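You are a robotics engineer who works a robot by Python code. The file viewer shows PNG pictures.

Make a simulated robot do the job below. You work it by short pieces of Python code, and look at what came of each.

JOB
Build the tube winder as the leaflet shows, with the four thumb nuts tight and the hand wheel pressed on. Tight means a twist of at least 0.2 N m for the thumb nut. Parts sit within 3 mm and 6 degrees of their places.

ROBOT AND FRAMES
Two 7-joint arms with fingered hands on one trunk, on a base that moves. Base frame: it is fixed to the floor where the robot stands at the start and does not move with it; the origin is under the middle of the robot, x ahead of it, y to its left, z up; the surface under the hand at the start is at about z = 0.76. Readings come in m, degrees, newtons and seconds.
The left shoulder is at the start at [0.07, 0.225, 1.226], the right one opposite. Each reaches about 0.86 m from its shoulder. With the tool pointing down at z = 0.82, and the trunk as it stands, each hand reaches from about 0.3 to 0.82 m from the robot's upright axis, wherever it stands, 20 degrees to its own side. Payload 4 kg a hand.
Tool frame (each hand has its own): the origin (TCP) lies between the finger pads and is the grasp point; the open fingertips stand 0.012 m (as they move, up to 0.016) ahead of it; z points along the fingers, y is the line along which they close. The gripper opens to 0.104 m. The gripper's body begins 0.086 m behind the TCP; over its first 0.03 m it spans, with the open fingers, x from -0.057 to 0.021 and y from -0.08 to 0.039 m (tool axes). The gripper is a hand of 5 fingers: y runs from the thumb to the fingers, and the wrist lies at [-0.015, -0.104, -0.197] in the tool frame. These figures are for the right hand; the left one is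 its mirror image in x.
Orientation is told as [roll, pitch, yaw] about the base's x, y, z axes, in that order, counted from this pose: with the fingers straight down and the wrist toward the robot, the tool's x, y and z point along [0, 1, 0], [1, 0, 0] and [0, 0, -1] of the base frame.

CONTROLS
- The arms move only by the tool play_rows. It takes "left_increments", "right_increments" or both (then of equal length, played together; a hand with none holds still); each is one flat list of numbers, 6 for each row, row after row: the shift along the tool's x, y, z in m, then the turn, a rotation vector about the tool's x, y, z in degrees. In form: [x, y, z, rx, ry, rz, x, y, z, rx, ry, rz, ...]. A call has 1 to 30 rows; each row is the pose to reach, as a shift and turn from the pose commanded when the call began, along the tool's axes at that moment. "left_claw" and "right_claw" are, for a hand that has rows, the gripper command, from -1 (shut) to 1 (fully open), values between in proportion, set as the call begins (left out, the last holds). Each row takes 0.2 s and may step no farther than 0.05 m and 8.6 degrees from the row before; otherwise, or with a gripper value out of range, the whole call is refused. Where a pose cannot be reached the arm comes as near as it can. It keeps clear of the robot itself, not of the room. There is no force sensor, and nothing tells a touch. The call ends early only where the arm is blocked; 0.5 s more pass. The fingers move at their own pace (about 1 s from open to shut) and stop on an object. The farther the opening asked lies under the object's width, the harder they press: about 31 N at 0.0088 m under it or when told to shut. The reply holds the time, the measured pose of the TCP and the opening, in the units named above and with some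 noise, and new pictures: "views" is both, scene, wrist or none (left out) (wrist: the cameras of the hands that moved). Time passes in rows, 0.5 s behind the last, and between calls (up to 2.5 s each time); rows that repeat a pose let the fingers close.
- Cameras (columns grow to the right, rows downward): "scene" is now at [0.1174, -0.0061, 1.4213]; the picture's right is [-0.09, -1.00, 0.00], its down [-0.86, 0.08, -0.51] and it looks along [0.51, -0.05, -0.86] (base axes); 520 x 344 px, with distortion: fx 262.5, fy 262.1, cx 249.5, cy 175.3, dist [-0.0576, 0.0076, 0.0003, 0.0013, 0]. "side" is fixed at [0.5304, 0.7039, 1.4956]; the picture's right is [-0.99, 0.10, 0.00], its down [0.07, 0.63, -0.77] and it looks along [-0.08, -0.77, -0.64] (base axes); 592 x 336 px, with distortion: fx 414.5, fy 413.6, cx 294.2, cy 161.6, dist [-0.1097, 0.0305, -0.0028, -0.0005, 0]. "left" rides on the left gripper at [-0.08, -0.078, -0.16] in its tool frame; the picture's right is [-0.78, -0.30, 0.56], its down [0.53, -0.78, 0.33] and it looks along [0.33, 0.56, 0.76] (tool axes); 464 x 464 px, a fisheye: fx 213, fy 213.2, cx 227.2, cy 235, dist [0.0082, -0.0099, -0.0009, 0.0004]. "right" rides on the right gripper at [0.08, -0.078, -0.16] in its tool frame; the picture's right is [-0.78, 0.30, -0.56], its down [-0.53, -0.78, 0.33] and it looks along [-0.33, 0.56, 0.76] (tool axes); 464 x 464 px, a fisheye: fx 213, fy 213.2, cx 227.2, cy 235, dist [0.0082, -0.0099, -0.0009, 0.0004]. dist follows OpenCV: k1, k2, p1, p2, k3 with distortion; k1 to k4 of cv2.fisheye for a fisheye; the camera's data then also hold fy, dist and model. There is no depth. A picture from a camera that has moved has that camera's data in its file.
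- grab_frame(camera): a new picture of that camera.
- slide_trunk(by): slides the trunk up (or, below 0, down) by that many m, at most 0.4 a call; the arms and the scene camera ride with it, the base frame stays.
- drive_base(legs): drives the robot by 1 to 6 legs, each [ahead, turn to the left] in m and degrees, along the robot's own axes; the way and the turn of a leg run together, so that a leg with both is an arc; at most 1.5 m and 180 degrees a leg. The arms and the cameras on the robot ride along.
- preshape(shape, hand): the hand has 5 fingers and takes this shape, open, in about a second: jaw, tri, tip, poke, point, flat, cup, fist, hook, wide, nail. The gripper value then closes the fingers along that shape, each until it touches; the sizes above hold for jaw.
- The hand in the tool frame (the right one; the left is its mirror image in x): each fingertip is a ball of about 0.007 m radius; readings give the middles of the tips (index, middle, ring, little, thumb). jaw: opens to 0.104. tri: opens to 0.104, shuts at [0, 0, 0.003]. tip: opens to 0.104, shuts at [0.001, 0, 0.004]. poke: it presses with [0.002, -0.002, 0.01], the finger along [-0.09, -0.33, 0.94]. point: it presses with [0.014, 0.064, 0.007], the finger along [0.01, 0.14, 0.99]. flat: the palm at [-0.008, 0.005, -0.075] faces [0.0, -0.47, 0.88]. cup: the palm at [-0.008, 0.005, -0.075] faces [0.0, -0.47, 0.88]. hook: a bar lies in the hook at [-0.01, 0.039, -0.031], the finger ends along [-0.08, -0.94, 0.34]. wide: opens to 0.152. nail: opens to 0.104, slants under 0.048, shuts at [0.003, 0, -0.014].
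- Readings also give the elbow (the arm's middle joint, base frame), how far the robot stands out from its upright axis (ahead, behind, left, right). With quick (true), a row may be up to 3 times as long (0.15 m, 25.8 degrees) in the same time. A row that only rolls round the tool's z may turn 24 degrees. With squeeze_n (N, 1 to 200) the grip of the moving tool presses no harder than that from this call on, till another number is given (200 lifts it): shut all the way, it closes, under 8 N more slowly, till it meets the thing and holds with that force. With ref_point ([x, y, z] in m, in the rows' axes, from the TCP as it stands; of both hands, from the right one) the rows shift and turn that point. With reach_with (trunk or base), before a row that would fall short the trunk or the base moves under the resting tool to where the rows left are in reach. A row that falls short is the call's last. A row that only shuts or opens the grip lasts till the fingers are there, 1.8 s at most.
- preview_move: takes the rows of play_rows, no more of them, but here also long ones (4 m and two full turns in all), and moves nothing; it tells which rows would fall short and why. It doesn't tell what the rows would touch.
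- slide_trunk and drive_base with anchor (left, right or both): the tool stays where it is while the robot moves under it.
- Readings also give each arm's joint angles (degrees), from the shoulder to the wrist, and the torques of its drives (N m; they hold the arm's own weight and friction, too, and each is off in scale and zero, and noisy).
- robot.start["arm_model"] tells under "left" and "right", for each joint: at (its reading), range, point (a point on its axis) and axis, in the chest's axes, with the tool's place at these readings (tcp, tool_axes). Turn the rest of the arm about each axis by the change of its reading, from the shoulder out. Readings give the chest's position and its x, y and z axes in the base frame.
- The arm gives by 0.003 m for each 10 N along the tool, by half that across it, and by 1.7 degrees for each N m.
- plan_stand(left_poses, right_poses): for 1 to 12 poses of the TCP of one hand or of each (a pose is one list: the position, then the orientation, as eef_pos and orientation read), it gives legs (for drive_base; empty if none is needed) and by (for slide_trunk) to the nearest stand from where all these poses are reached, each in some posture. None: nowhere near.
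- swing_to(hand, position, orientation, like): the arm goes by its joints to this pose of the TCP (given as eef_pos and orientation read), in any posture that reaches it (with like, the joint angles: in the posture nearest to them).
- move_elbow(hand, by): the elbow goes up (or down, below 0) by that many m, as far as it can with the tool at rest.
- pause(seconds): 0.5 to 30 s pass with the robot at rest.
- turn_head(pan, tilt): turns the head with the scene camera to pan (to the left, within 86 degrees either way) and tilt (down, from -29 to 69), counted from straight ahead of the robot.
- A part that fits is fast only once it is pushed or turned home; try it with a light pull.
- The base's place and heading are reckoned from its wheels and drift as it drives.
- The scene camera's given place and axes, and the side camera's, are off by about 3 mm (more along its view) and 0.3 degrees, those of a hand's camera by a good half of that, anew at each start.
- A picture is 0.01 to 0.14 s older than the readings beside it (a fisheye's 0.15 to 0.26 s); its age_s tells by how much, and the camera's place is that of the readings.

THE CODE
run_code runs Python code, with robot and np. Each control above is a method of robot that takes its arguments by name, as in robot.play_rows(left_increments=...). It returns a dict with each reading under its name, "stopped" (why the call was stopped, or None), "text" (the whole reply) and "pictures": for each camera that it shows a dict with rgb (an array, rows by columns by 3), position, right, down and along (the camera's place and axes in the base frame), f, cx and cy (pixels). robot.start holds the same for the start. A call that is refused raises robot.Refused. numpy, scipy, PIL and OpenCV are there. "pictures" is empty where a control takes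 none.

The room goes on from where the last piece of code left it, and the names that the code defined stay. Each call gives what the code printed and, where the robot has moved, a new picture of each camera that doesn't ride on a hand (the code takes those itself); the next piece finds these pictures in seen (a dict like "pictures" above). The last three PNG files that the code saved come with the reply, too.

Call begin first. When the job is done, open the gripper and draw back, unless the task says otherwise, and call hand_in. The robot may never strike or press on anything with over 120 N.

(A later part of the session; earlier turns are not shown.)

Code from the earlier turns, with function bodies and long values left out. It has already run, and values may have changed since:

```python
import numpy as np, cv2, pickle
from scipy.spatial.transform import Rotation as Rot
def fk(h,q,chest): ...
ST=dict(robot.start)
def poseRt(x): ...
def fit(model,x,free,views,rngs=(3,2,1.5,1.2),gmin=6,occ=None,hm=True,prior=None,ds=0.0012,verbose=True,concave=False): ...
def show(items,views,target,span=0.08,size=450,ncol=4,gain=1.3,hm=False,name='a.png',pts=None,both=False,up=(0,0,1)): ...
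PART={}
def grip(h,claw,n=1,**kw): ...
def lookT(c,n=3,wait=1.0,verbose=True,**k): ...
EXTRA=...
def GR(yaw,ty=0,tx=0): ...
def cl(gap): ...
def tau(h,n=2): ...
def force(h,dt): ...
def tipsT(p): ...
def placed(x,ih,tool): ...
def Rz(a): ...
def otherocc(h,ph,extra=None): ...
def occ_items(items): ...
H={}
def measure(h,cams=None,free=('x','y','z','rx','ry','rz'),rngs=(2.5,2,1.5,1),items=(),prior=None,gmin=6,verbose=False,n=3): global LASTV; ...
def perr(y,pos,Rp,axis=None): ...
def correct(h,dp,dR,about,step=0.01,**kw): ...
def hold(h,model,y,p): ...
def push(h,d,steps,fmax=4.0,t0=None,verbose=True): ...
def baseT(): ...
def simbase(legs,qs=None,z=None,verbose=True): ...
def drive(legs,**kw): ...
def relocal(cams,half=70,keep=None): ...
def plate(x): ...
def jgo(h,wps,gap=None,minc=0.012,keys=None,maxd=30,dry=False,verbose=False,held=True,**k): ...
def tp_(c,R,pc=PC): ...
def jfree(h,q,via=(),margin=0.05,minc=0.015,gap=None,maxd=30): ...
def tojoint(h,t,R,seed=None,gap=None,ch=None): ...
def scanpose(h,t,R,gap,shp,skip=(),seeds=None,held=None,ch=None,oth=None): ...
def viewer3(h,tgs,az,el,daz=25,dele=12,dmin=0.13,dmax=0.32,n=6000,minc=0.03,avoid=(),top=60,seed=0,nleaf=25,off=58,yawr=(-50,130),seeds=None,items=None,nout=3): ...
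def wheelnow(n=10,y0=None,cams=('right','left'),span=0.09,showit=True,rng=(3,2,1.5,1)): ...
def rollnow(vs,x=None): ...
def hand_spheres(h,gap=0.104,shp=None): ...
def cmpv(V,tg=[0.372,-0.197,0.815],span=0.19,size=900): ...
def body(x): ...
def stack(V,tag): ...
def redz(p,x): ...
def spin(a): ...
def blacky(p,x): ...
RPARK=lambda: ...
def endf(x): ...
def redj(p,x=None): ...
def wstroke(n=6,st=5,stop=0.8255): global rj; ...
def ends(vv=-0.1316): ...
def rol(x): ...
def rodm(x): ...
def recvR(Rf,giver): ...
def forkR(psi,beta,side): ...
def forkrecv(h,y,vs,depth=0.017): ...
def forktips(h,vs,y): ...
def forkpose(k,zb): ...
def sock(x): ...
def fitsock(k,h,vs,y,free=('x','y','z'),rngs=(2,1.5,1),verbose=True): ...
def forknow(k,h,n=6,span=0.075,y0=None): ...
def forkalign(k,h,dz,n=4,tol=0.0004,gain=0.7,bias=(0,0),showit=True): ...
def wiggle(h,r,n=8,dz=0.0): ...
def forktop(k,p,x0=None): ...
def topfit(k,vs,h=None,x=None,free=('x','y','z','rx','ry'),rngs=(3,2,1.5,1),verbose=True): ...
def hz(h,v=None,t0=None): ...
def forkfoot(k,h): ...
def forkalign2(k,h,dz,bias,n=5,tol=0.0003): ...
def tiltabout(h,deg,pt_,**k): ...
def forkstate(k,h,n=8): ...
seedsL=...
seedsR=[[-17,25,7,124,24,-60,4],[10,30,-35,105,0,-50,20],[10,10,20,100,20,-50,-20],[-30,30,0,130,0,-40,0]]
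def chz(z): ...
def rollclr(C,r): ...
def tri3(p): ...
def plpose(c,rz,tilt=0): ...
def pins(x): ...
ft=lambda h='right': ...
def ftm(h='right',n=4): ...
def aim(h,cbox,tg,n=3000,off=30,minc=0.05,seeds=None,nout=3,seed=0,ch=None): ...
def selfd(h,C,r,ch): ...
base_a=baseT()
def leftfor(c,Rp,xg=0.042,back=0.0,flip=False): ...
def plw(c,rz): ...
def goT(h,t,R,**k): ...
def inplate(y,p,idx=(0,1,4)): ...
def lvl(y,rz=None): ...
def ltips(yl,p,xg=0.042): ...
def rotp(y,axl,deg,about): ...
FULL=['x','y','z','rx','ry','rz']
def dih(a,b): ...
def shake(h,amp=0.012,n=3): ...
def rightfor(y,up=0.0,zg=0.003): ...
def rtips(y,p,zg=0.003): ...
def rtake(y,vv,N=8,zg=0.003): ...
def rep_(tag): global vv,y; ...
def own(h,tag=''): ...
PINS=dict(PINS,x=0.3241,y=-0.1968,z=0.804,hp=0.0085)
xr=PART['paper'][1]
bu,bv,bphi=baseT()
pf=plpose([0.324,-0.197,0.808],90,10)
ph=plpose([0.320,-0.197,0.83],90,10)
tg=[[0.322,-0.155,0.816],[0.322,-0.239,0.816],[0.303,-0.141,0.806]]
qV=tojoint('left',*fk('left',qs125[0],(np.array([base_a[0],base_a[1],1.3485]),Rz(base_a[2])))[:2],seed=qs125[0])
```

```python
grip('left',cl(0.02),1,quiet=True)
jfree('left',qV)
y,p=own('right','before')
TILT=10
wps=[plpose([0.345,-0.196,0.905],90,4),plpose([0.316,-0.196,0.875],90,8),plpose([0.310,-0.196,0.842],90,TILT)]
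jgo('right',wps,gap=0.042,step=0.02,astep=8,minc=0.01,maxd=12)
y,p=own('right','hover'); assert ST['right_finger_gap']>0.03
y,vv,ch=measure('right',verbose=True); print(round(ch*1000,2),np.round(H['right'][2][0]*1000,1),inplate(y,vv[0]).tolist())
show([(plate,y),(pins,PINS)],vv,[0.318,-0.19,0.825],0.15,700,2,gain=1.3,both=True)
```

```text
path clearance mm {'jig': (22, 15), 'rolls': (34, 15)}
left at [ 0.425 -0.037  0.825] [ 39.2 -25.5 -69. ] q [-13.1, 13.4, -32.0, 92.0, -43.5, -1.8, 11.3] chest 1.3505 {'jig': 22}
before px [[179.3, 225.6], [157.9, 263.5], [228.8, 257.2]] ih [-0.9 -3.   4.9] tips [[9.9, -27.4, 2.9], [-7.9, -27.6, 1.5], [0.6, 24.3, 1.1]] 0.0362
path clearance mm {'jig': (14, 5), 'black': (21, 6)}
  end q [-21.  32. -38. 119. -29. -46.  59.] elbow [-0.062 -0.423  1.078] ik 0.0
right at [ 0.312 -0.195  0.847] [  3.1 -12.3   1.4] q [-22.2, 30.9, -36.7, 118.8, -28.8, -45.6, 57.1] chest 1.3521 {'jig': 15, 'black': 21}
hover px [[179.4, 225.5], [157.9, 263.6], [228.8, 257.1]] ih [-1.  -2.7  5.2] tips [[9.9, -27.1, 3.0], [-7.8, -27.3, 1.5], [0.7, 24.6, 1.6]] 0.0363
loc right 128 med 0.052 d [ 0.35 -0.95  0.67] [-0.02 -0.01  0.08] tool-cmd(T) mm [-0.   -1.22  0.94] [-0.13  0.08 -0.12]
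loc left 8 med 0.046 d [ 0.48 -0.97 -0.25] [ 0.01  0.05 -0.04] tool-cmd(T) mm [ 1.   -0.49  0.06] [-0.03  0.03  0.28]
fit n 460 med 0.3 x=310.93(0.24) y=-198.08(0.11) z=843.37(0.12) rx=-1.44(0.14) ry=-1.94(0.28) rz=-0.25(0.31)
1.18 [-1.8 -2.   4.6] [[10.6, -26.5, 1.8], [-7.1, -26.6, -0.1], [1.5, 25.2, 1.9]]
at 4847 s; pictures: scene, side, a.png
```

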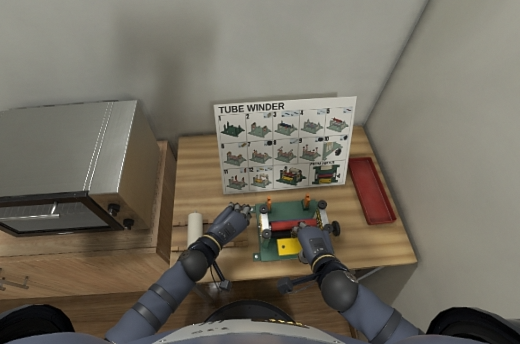

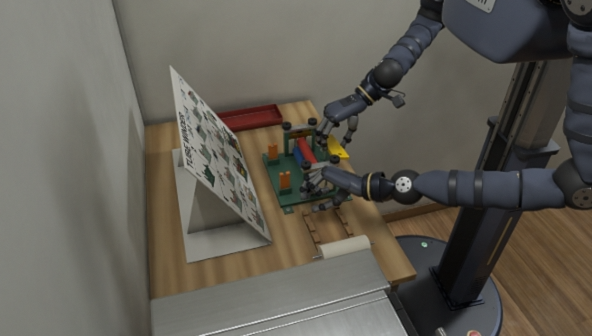

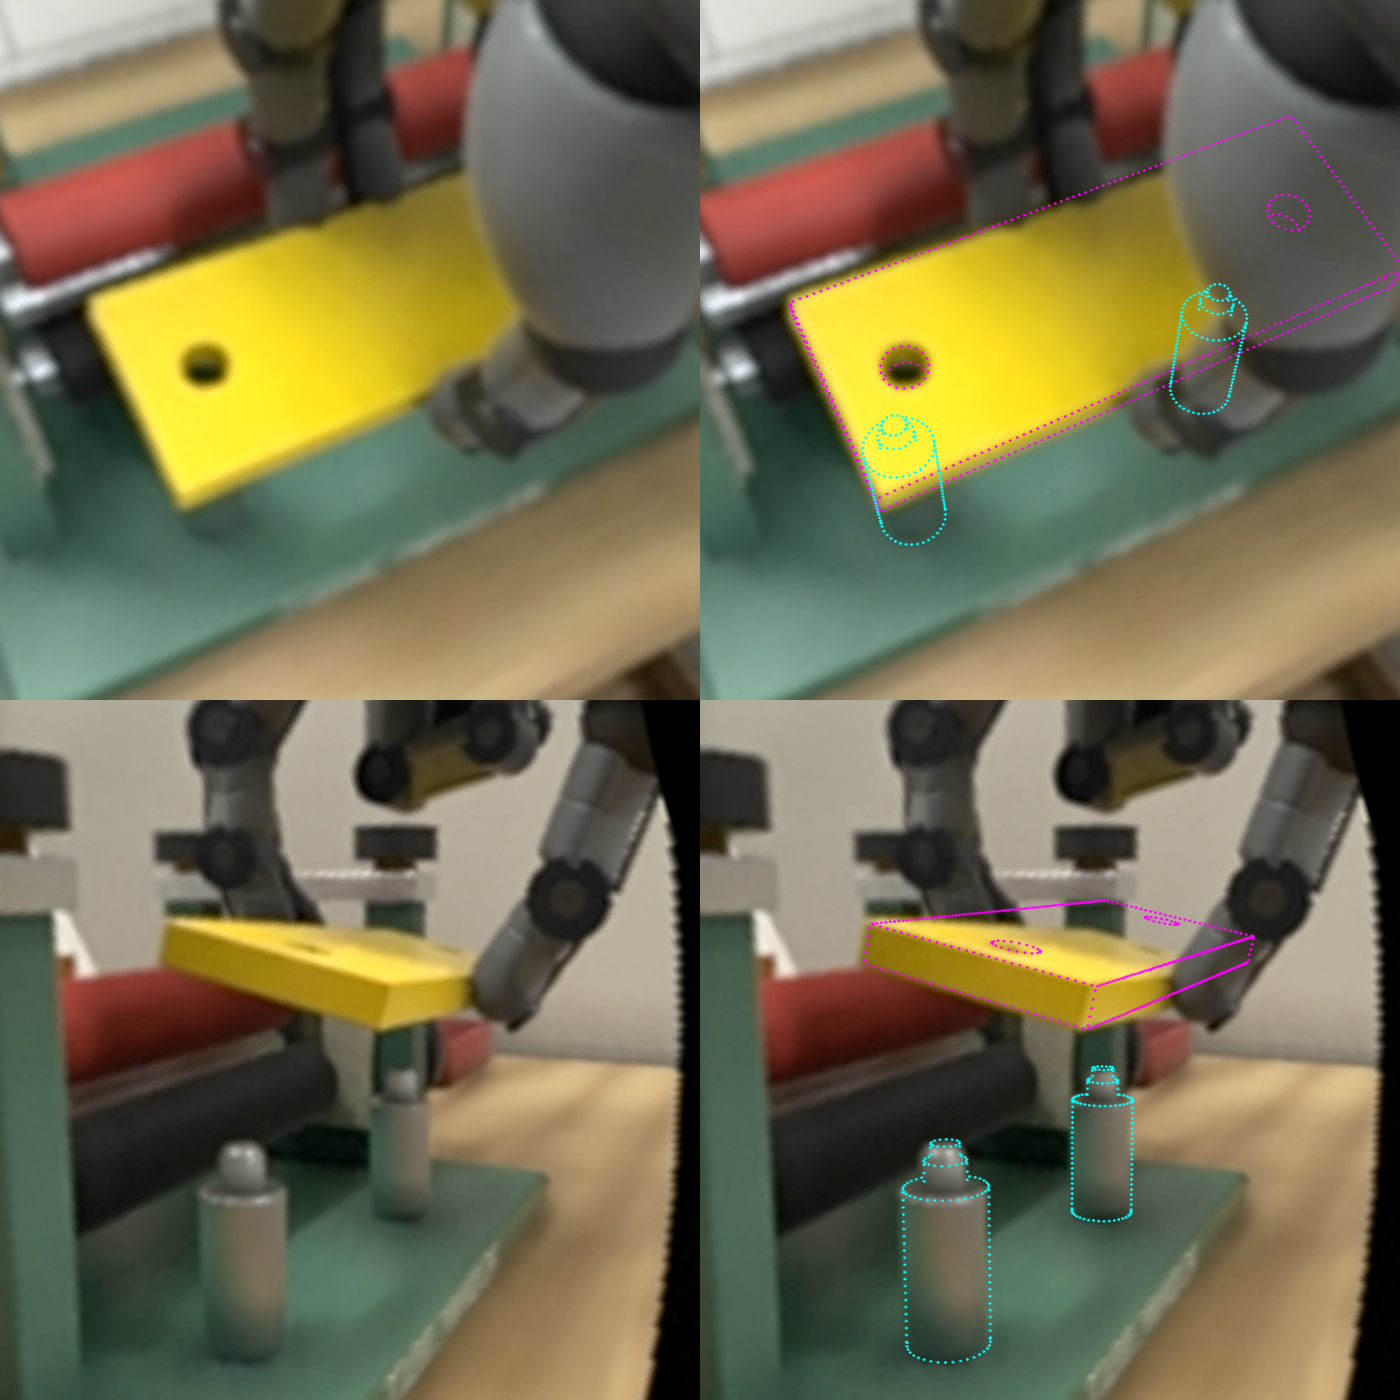

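```python
def tiecam(p,verbose=True,occ=None):
    "shift the camera so that the pins fall where they are known to be"
    X=fit(pins,PINS,['x','y','z'],[p],rngs=(2.5,2,1.5,1),prior={'x':0.0015,'y':0.001,'z':0.0015},verbose=False,occ=occ); d=poseRt(X)[1]-poseRt(PINS)[1]
    if verbose: print('cam shift',np.round(-d*1000,2))
    return dict(p,position=np.asarray(p['position'])-d),-d
pl,dL=tiecam(vv[1])
y2=fit(plate,rotp(y,[0,1,0],-4.5,[0.042,0,0.0035]),FULL,[vv[0],pl],rngs=(4,3,2,1.5,1),occ=otherocc('right',vv[0]),prior={'x':0.002,'y':0.002,'z':0.002,'rx':3,'ry':3,'rz':3})
R,t=poseRt(y2); print(np.round(R,3),inplate(y2,vv[0]).tolist())
show([(plate,y2),(pins,PINS)],[vv[0],pl],[0.314,-0.19,0.835],0.12,700,2,gain=1.3,both=True)
```

```text
cam shift [-0.44 -0.44  0.55]
fit n 534 med 0.26 x=312.55(0.17) y=-197.52(0.13) z=840.03(0.08) rx=0.06(0.11) ry=-0.84(0.21) rz=0.54(0.23)
[[-0.022 -0.973 -0.228]
 [ 0.998 -0.01  -0.054]
 [ 0.051 -0.229  0.972]] [[10.1, -25.8, 4.2], [-7.7, -25.7, 3.7], [1.5, 26.0, 5.8]]
at 4847 s; pictures: a.png
```

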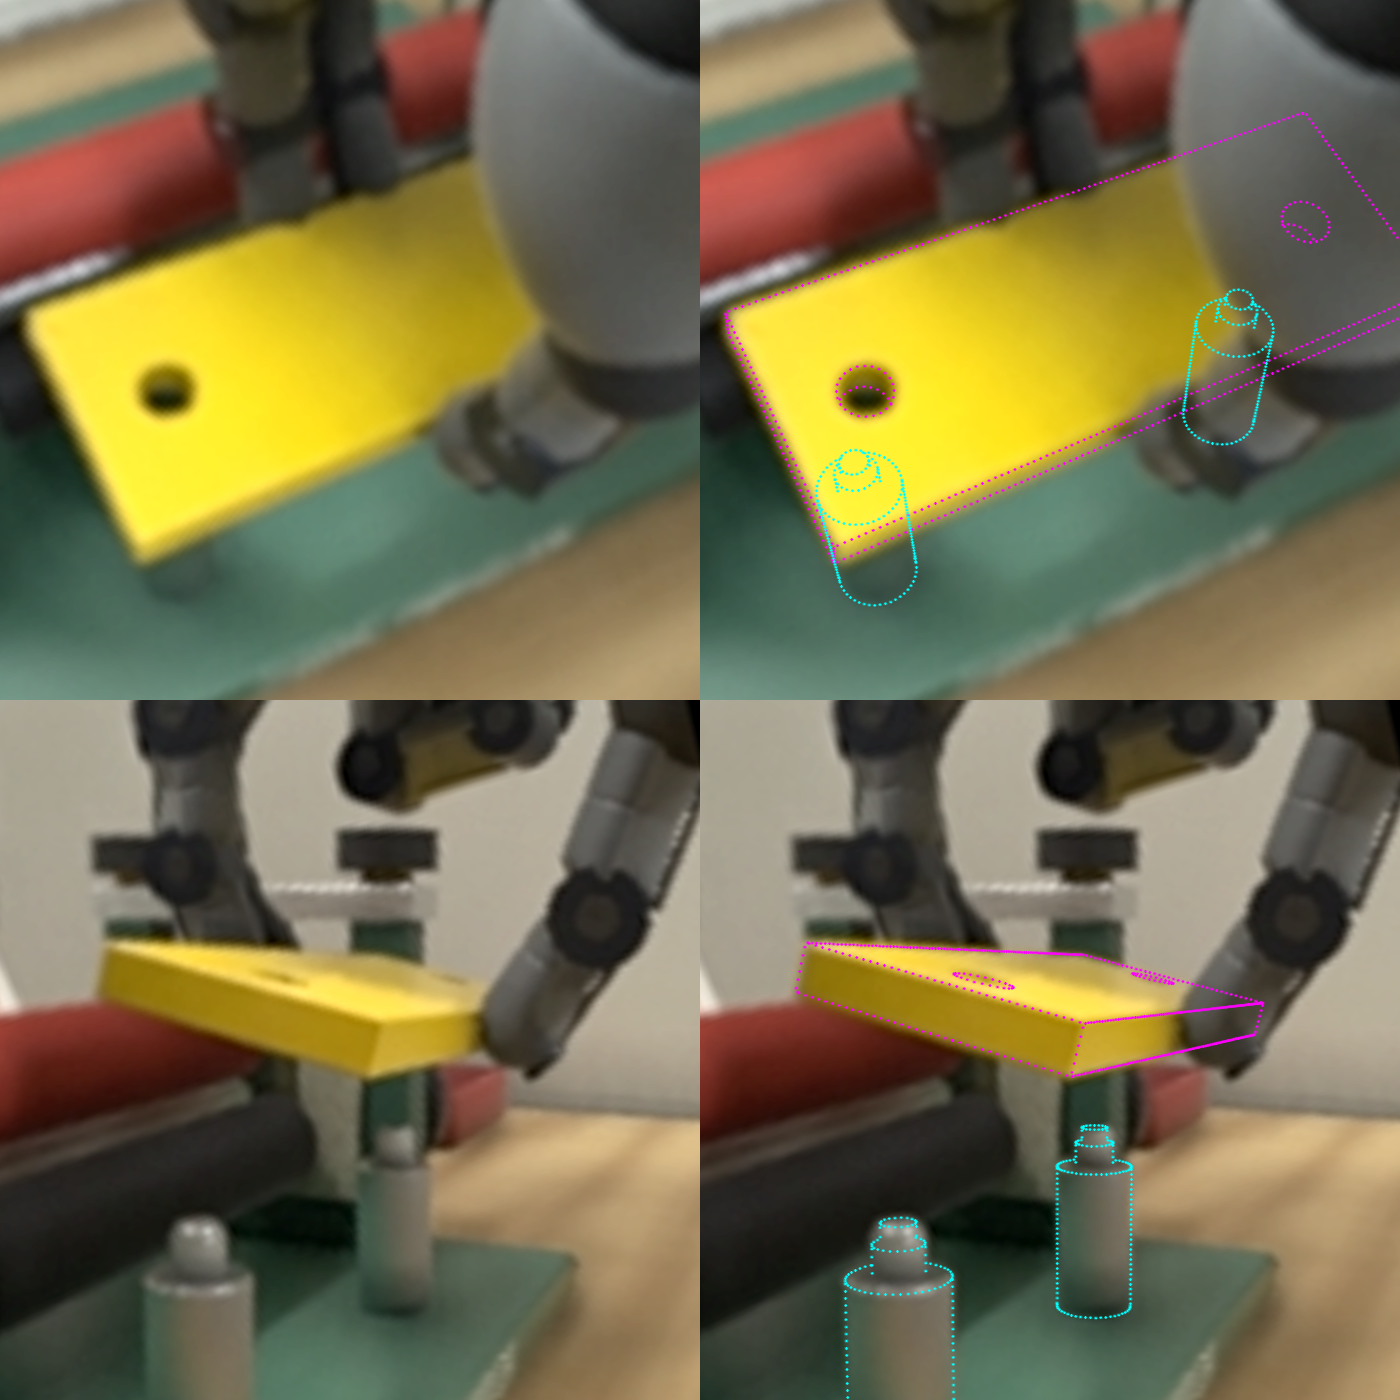

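```python
hold('right',plate,y2,vv[0])
Sf=hand_spheres('right',0.038,'tri'); So=hand_spheres('right',0.045,'tri')
for tilt in (8,10,12,14):
    row=[]
    for dz in (0.003,0.005,0.007,0.0135):
        t,R=plpose([0.3243,-0.1968,0.8040+dz],90,tilt); row.append((tuple(float(a) for a in rollclr(Sf[:24,:3]@R.T+t,Sf[:24,3])),tuple(float(a) for a in rollclr(So[:24,:3]@R.T+t,So[:24,3]))))
    print(tilt,row)
def plnow(rngs=(2.5,2,1.5,1),showit=False,name='a.png',span=0.11):
    model,x,ih=H['right']; pr=lookT('right',verbose=False); pl=lookT('left',3,0,verbose=False); pl=dict(PLCAM,rgb=pl['rgb'],**{k:pl[k] for k in pl if k in('gray','sm')})
    y=fit(plate,placed(x,ih,pr['true']),FULL,[pr,pl],rngs=rngs,occ=otherocc('right',pr),prior={'x':0.002,'y':0.002,'z':0.002,'rx':2,'ry':2,'rz':2},verbose=False)
    hold('right',plate,y,pr); R,t=poseRt(y); Hs=np.array([[0.042,0,0],[-0.042,0,0]])@R.T+t; Ps=np.array([[0,0.042,0],[0,-0.042,0]])@poseRt(PINS)[0].T+poseRt(PINS)[1]
    T=tipsT(pr)[[0,1]]
    print('holes-shoulders mm L',np.round((Hs[0]-Ps[0])*1000,1),'R',np.round((Hs[1]-Ps[1])*1000,1),'tilt',round(float(np.degrees(np.arcsin(-R[0,2]))),1),'gap',ST['right_finger_gap'],'tips z',inplate(y,pr)[:,2])
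    if showit: show([(plate,y),(pins,PINS)],[pr,pl],[0.322,-0.185,0.812],span,700,2,gain=1.3,both=True,name=name)
    return y,[pr,pl]
PLCAM=pl; print([k for k in pl])
def Rpl(tilt): return Rot.from_euler('y',-tilt,degrees=True).as_matrix()@Rz(90+PINS['rz'])
def plto(y,c,tilt,gain=1.0):
    dp,dR,t=perr(y,np.array(c),Rpl(tilt)); rv=Rot.from_matrix(dR).as_rotvec()
    correct('right',dp*gain,Rot.from_rotvec(rv*gain).as_matrix(),t,step=0.005,astep=2,minc=-0.02,skip=('jig','black','held'))
plto(y2,[0.319,-0.1968,0.826],10)
y,vv=plnow(showit=True)
```

```text
8 [((-0.3, 0.5), (-2.3, -2.7)), ((1.1, 0.5), (-0.7, -2.6)), ((2.6, 0.7), (1.0, -2.4)), ((7.9, 2.7), (6.7, 0.1))]
10 [((0.5, 1.2), (-1.3, -1.9)), ((2.0, 1.4), (0.3, -1.7)), ((3.5, 1.7), (2.0, -1.3)), ((8.9, 3.9), (7.8, 1.4))]
12 [((1.4, 2.1), (-0.3, -1.1)), ((2.9, 2.3), (1.3, -0.7)), ((4.4, 2.7), (3.1, -0.2)), ((9.8, 5.1), (8.9, 2.7))]
14 [((2.3, 3.0), (0.7, -0.1)), ((3.8, 3.3), (2.4, 0.4)), ((5.3, 3.8), (4.1, 1.0)), ((10.8, 6.4), (10.0, 3.9))]
['position', 'right', 'down', 'along', 'f', 'cx', 'cy', 'fy', 'dist', 'model', 'age_s', 'rgb', 'tool', 'hand', 't', 'read', 'q', 'gap', 'tips', 'corr', 'g', 'nobs', 'dx', 'RT', 'T0', 'true', 'sm']
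holes-shoulders mm L [-4.9  0.  21.8] R [-4.9  0.  22.4] tilt 10.7 gap 0.0375 tips z [3.7 3.  6. ]
at 4850 s; pictures: scene, side, a.png
```

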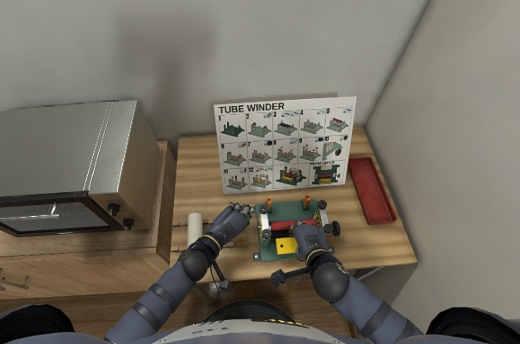

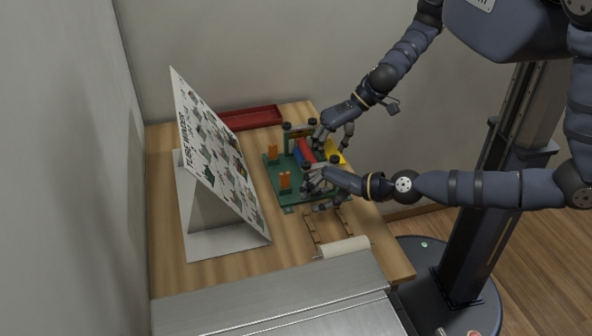

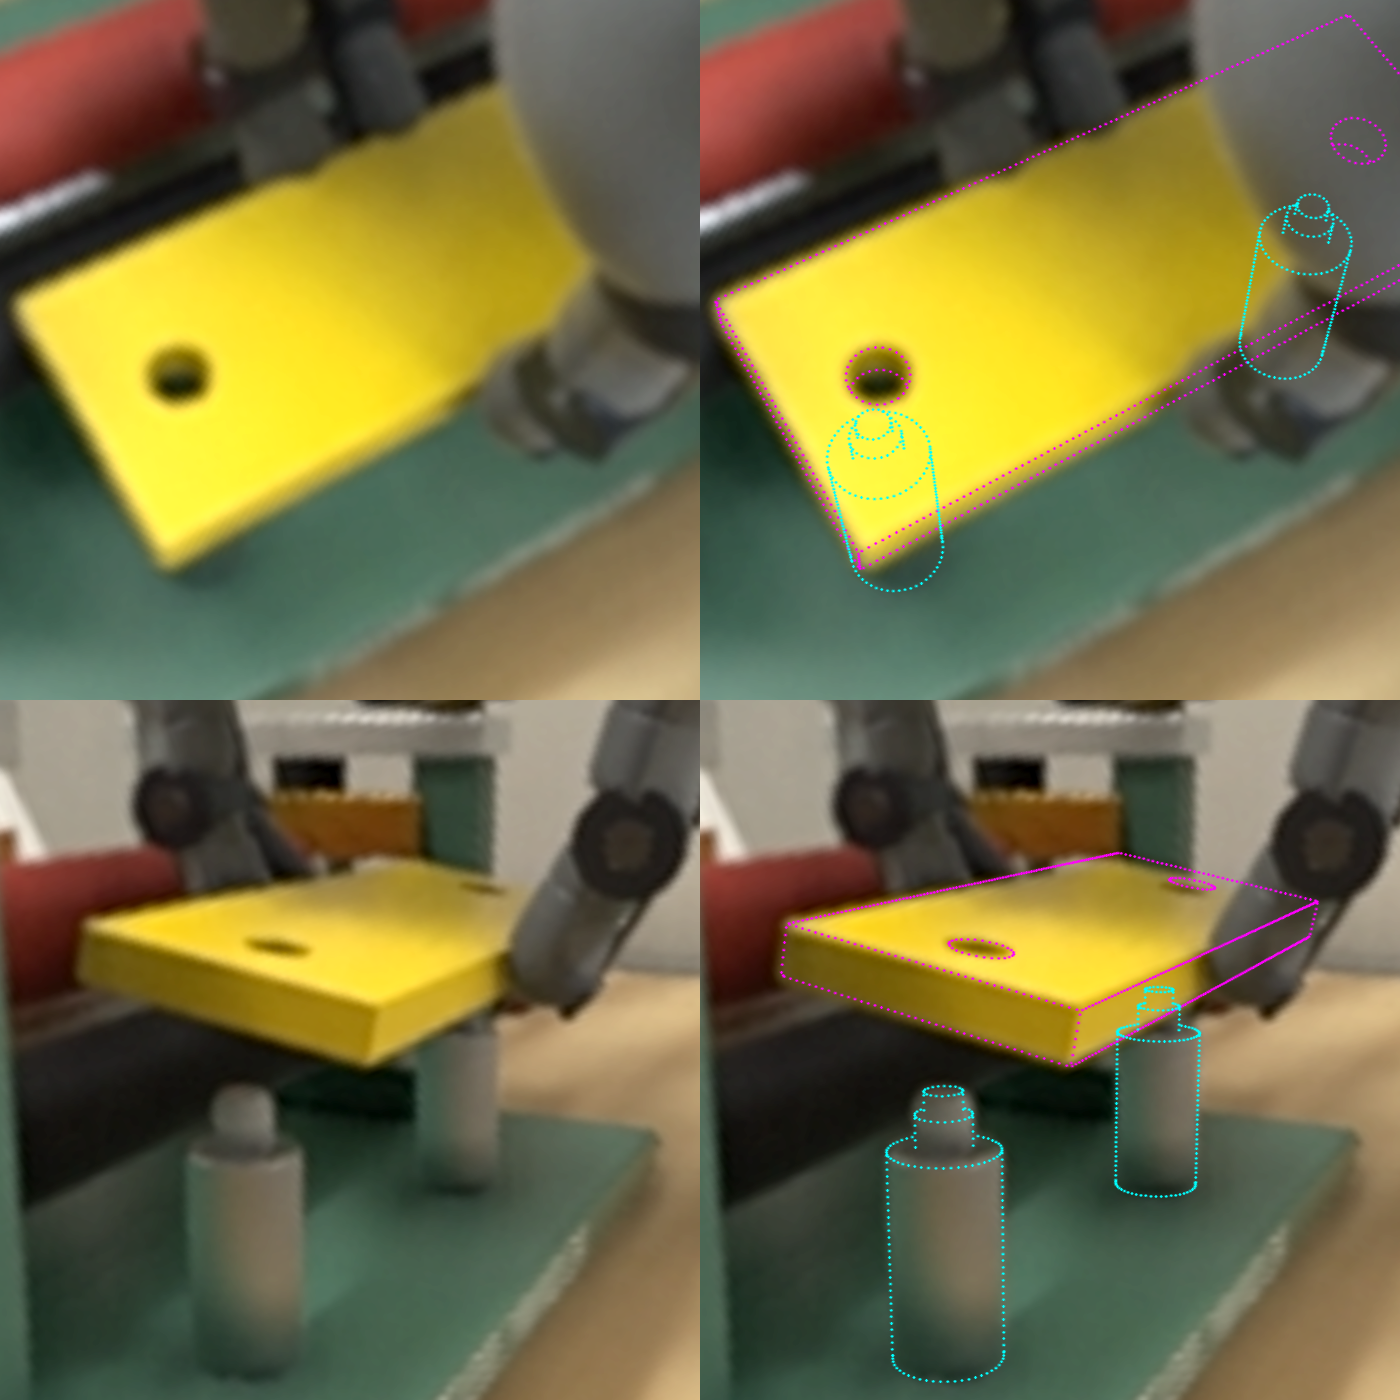

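```python
def plnow(rngs=(2.5,2,1.5,1),showit=False,name='a.png',span=0.11):
    model,x,ih=H['right']; pr=lookT('right',verbose=False); pl=lookT('left',3,0,verbose=False); y0=placed(x,ih,pr['true'])
    pl,d=tiecam(pl,False,occ=occ_items([(plate,y0)])); oc=otherocc('right',pr); pri={'x':0.002,'y':0.002,'z':0.002,'rx':2,'ry':2,'rz':2}
    y=fit(plate,y0,FULL,[pr,pl],rngs=rngs,occ=oc,prior=pri,verbose=False)
    y1=fit(plate,y,['x','z','rx','ry','rz'],[pl],rngs=(2,1.5,1),occ=oc,prior=dict(pri,rz=0.5),verbose=False)
    y2=fit(plate,y1,['x','y'],[pr],rngs=(2,1.5,1),occ=oc,prior=pri,verbose=False)
    y=fit(plate,dict(y1,y=y2['y']),['x','z'],[pl],rngs=(1.5,1),occ=oc,prior=pri,verbose=False)
    hold('right',plate,y,pr); R,t=poseRt(y); Hs=np.array([[0.042,0,0],[-0.042,0,0]])@R.T+t; Ps=np.array([[0,0.042,0],[0,-0.042,0]])@poseRt(PINS)[0].T+poseRt(PINS)[1]
    print('holes-shoulders mm L',np.round((Hs[0]-Ps[0])*1000,1),'R',np.round((Hs[1]-Ps[1])*1000,1),'tilt',round(float(np.degrees(np.arcsin(-R[0,2]))),1),'gap',ST['right_finger_gap'],'tips z',inplate(y,pr)[:,2],'cam',np.round(d*1000,1),'du(R-L)',round((y2['x']-y['x'])*1000,1))
    if showit: show([(plate,y),(pins,PINS)],[pr,pl],[0.322,-0.185,0.812],span,700,2,gain=1.3,both=True,name=name)
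    return y,[pr,pl]
y,vv=plnow()
cP=poseRt(PINS)[1]
for i in range(4):
    plto(y,cP+[0,0,0.0125],10.5,1.0 if i==0 else 0.7); y,vv=plnow(showit=True)
    dp,dR,t=perr(y,cP+[0,0,0.0125],Rpl(10.5)); rv=np.degrees(Rot.from_matrix(dR).as_rotvec())
    if np.abs(dp[:2]).max()<0.0005 and abs(rv[2])<0.4 and abs(rv[0])<0.6: break
```

```text
holes-shoulders mm L [-4.4  0.1 21.7] R [-3.7  0.1 21.3] tilt 10.0 gap 0.0375 tips z [4.5 4.1 6.3] cam [-0.5 -0.3  0.5] du(R-L) -0.5
holes-shoulders mm L [ 0.3 -0.3 11.9] R [ 0.1 -0.3 12.2] tilt 10.3 gap 0.0375 tips z [4.8 4.4 6.4] cam [-0.4 -0.4  0.1] du(R-L) -0.6
at 4852 s; pictures: scene, side, a.png
```

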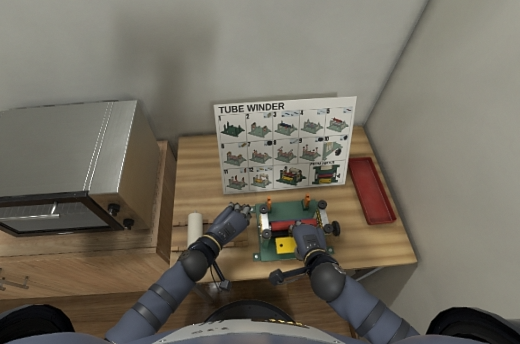

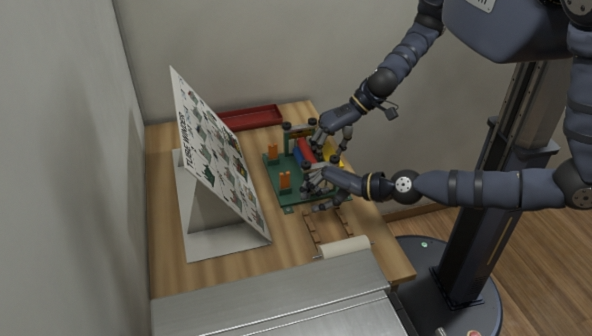

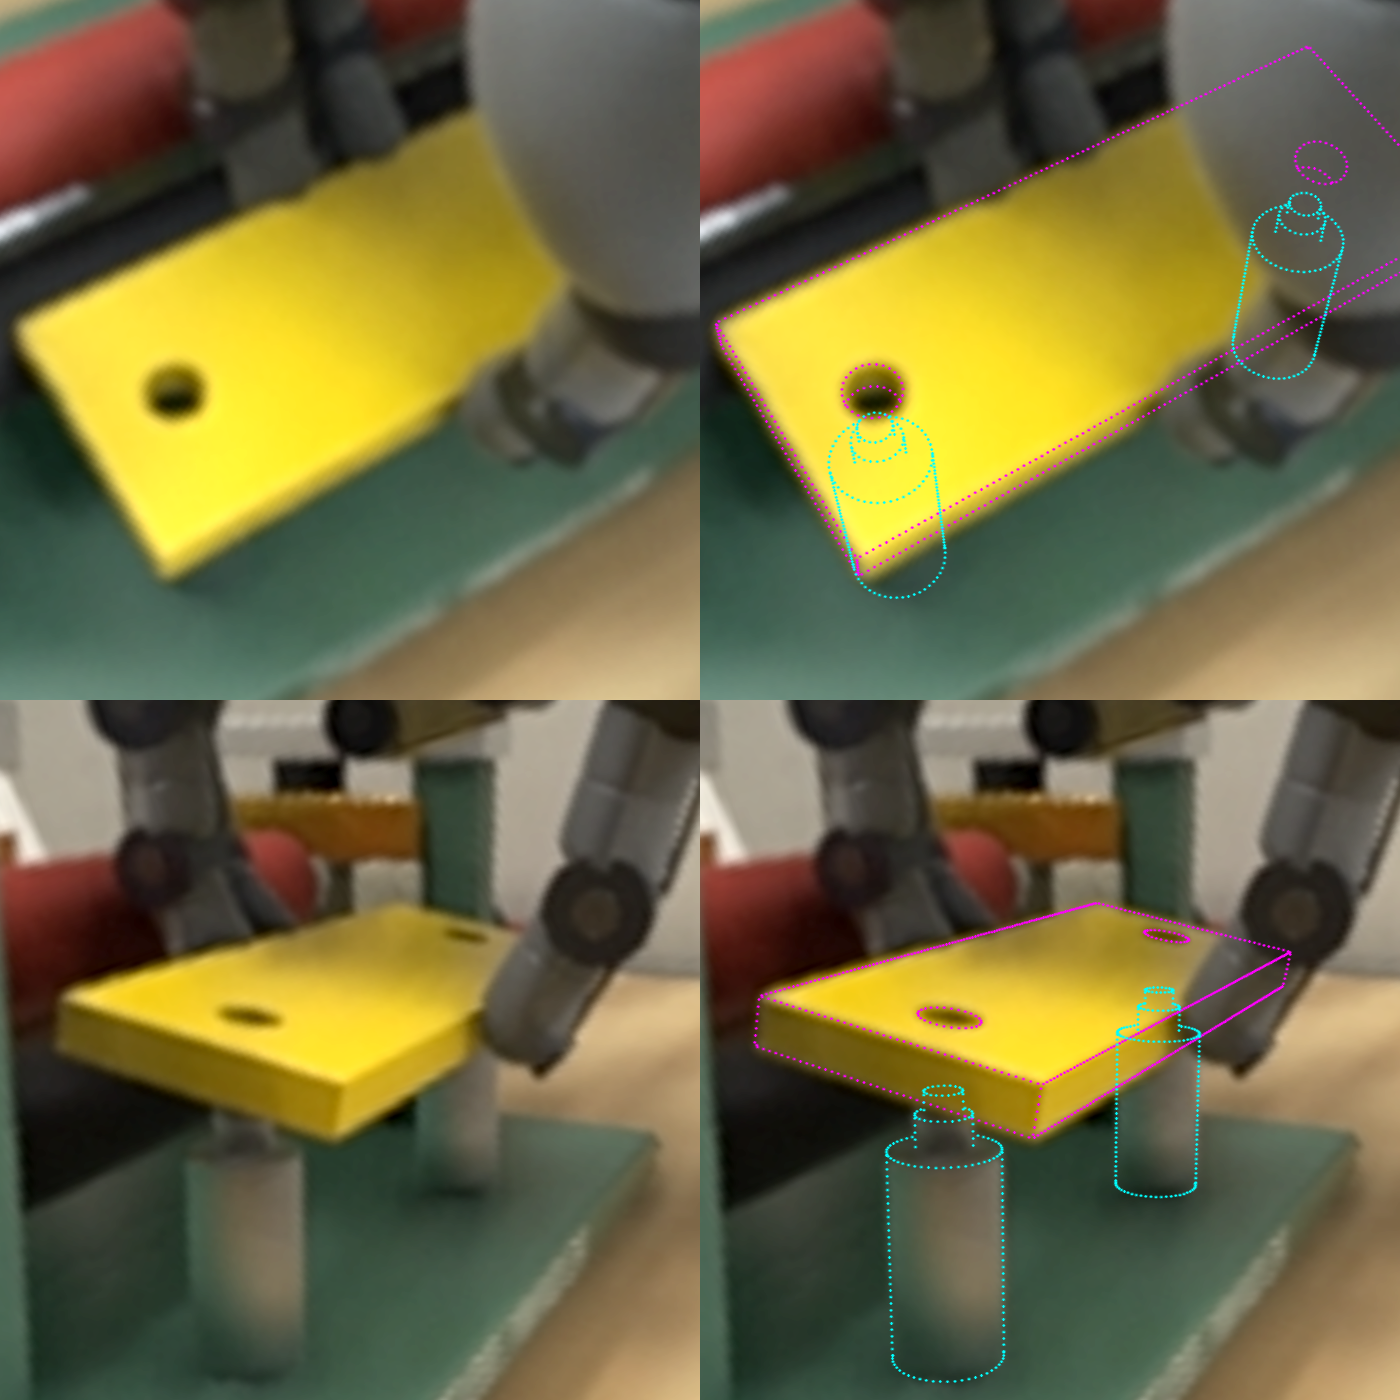

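```python
tq=tau('right',3)
ok,tot=push('right',[0,0,-1],[0.002,0.001,0.001,0.001],fmax=2.0,t0=tq)
y,vv=plnow(showit=True)
```

```text
2.0 mm F [ 0. -0.  0.] lag [-0.2 -0.4  0.6] gap 0.036
  3.0 mm F [ 0.5 -0.1 -0.6] lag [ 1.6 -1.5  0. ] gap 0.036
  4.0 mm F [ 0.7 -0.1  0.5] lag [-0.  -1.2 -0.8] gap 0.0361
  5.0 mm F [ 1.5  0.5 -2. ] lag [ 0.1 -0.9  0.5] gap 0.0361
holes-shoulders mm L [-0.1 -0.8  5.7] R [ 0.1 -0.8  8.2] tilt 9.4 gap 0.0355 tips z [5.4 4.6 6. ] cam [-0.3 -0.5  0.6] du(R-L) -0.8
at 4862 s; pictures: scene, side, a.png
```

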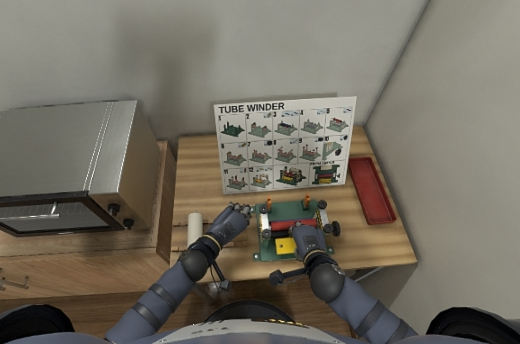

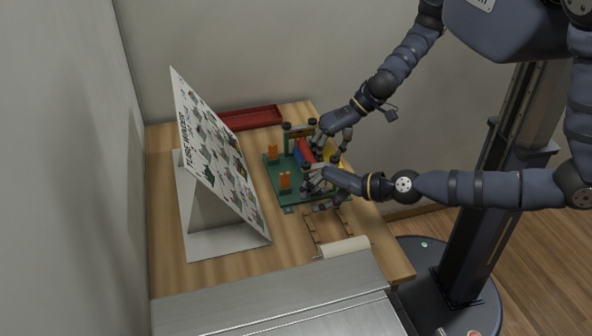

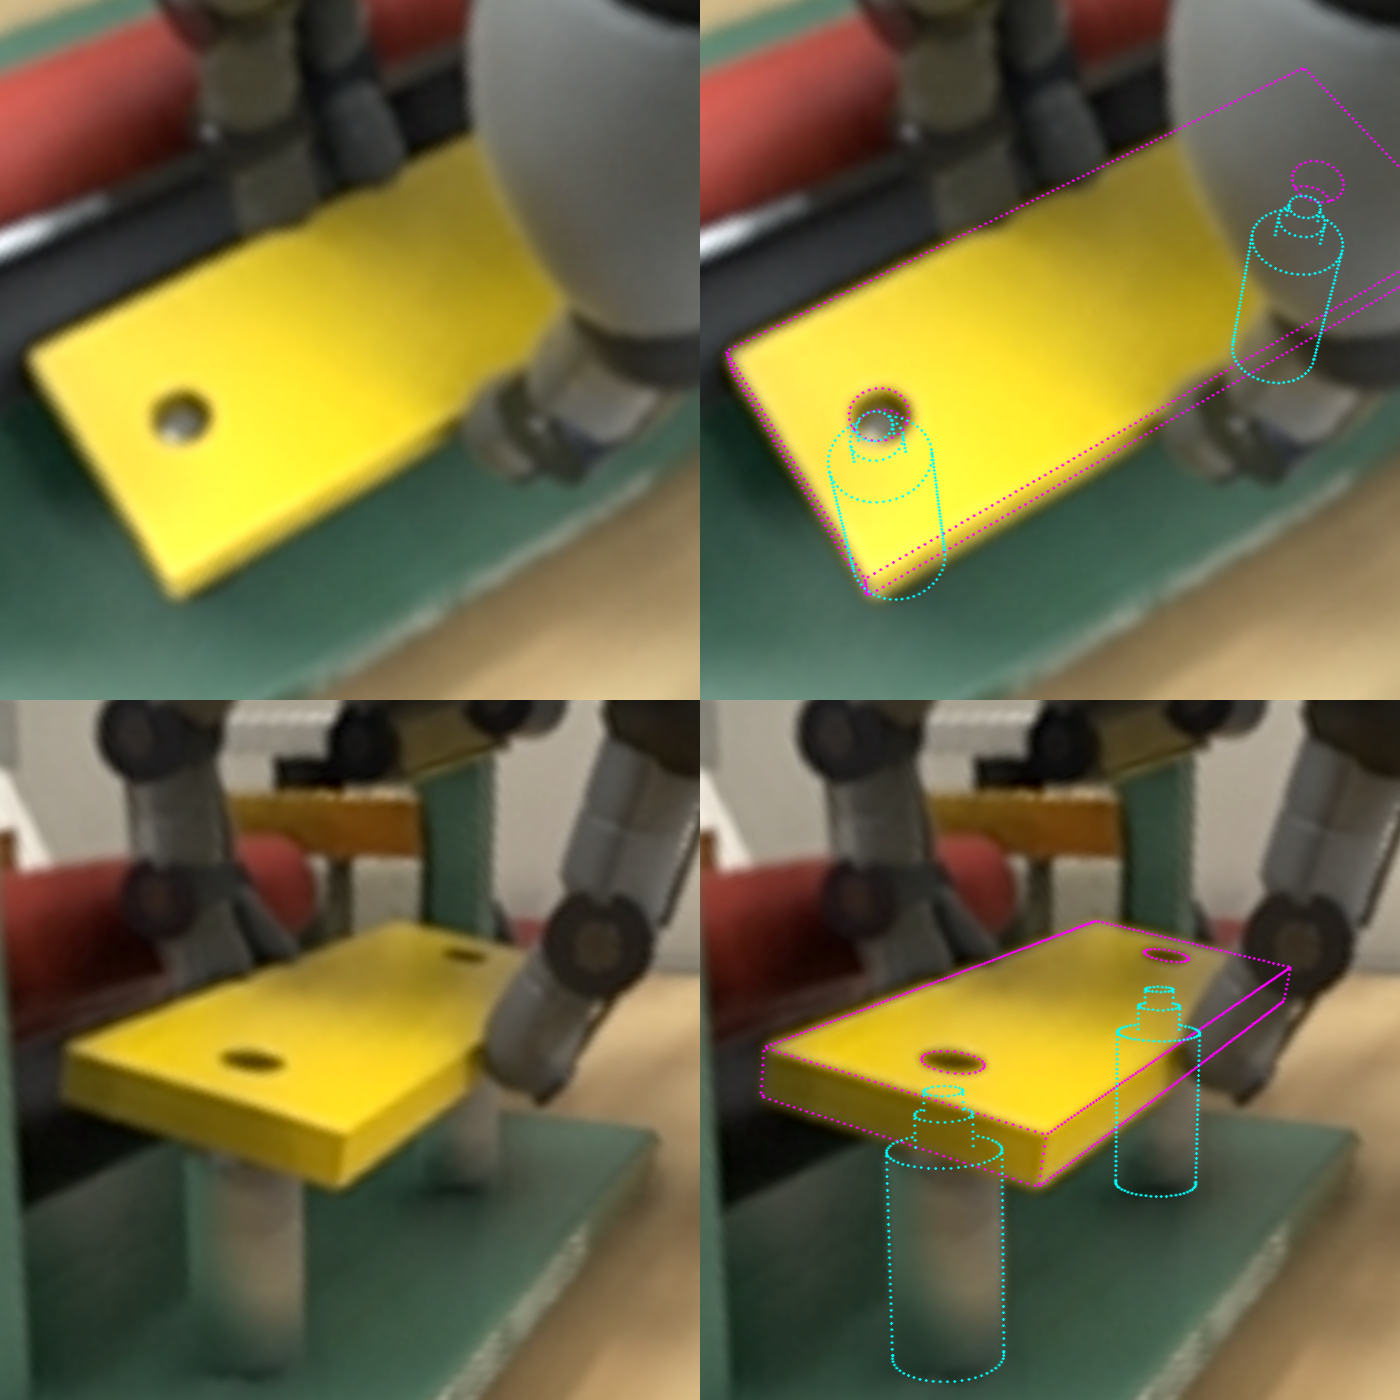

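```python
pinL=cP+[0,0.042,0.008]
def yawit(d,dp=(0,0,0)):
    correct('right',np.array(dp,float),Rz(d),pinL,minc=-0.02,skip=('jig','black','held')); print('F',np.round(force('right',tau('right',2)-tq),1))
yawit(-0.7,(-0.0002,0.0005,0)); y,vv=plnow()
yawit(-0.5); y,vv=plnow(showit=True)
```

```text
F [ 0.2 -0.1 -0. ]
holes-shoulders mm L [ 0.9 -0.1  5. ] R [-2.   0.   8.9] tilt 9.7 gap 0.036 tips z [5.4 4.9 5.5] cam [-0.4 -0.5  0.6] du(R-L) -0.9
F [-0.6  0.3  0.7]
holes-shoulders mm L [0.4 0.  6.3] R [-1.3  0.1  7.9] tilt 10.3 gap 0.0375 tips z [4.5 4.7 7.2] cam [-0.3 -0.4  0.3] du(R-L) -1.2
at 4870 s; pictures: scene, side, a.png
```

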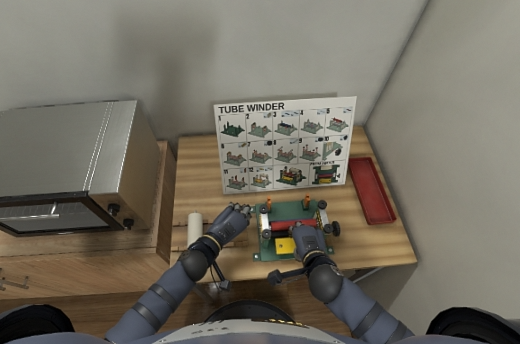

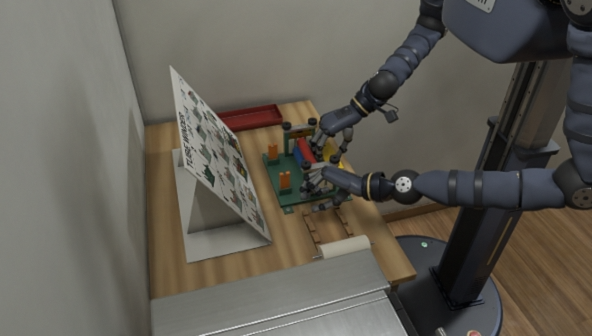

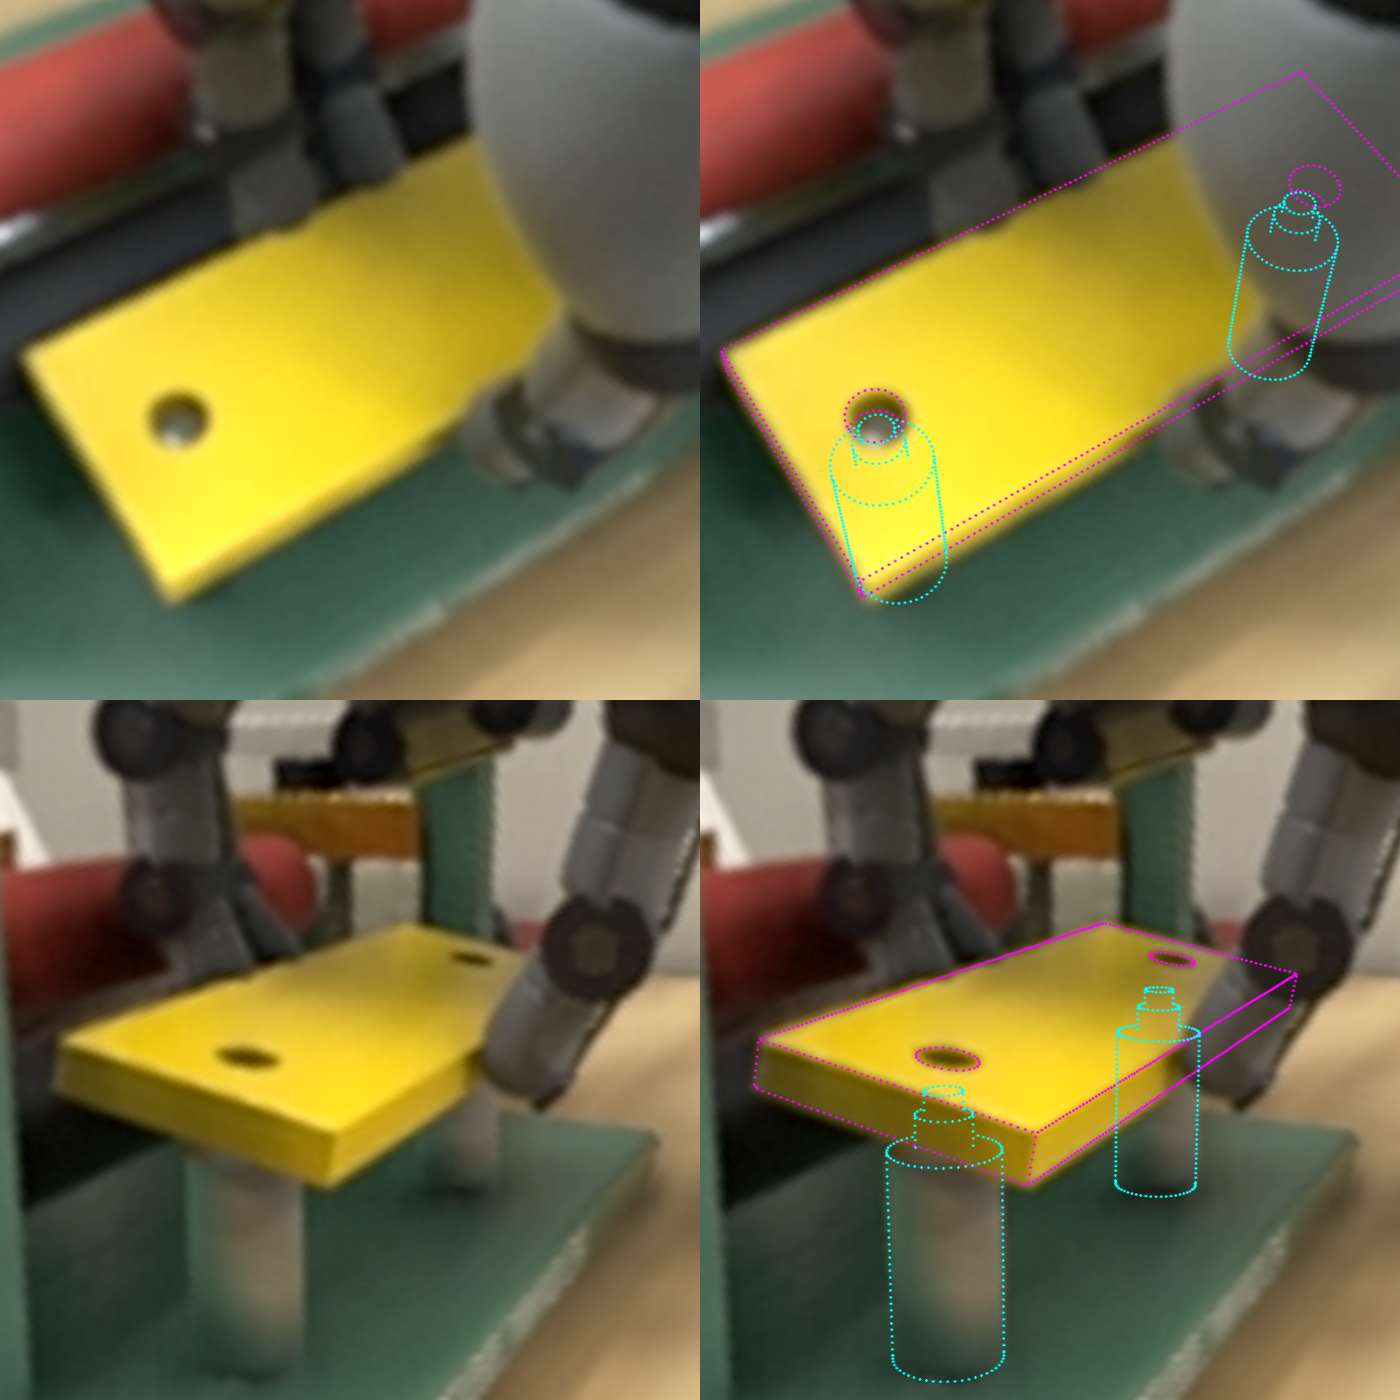

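```python
correct('right',np.zeros(3),Rz(0.4)@Rot.from_euler('x',1.2,degrees=True).as_matrix(),pinL,minc=-0.02,skip=('jig','black','held')); print('F',np.round(force('right',tau('right',2)-tq),1))
y,vv=plnow()
ok,tot=push('right',[0,0,-1],[0.001,0.001],fmax=2.0,t0=tq)
y,vv=plnow(showit=True)
```

```text
F [-0.2  1.1 -0.9]
holes-shoulders mm L [0.  0.1 5.2] R [-1.   0.1  7. ] tilt 10.4 gap 0.0373 tips z [4.5 4.5 6.9] cam [-0.3 -0.4  0.4] du(R-L) -0.7
  1.0 mm F [-0.5  0.6 -1.7] lag [0.7 0.1 0.1] gap 0.0373
  2.0 mm F [ 0.2  0.8 -2.1] lag [0.6 0.  1.6] gap 0.0373
holes-shoulders mm L [0.  0.2 4.7] R [-1.2  0.2  7.3] tilt 10.8 gap 0.0372 tips z [4.4 4.2 6.9] cam [-0.4 -0.5  0.6] du(R-L) -0.7
at 4881 s; pictures: scene, side, a.png
```

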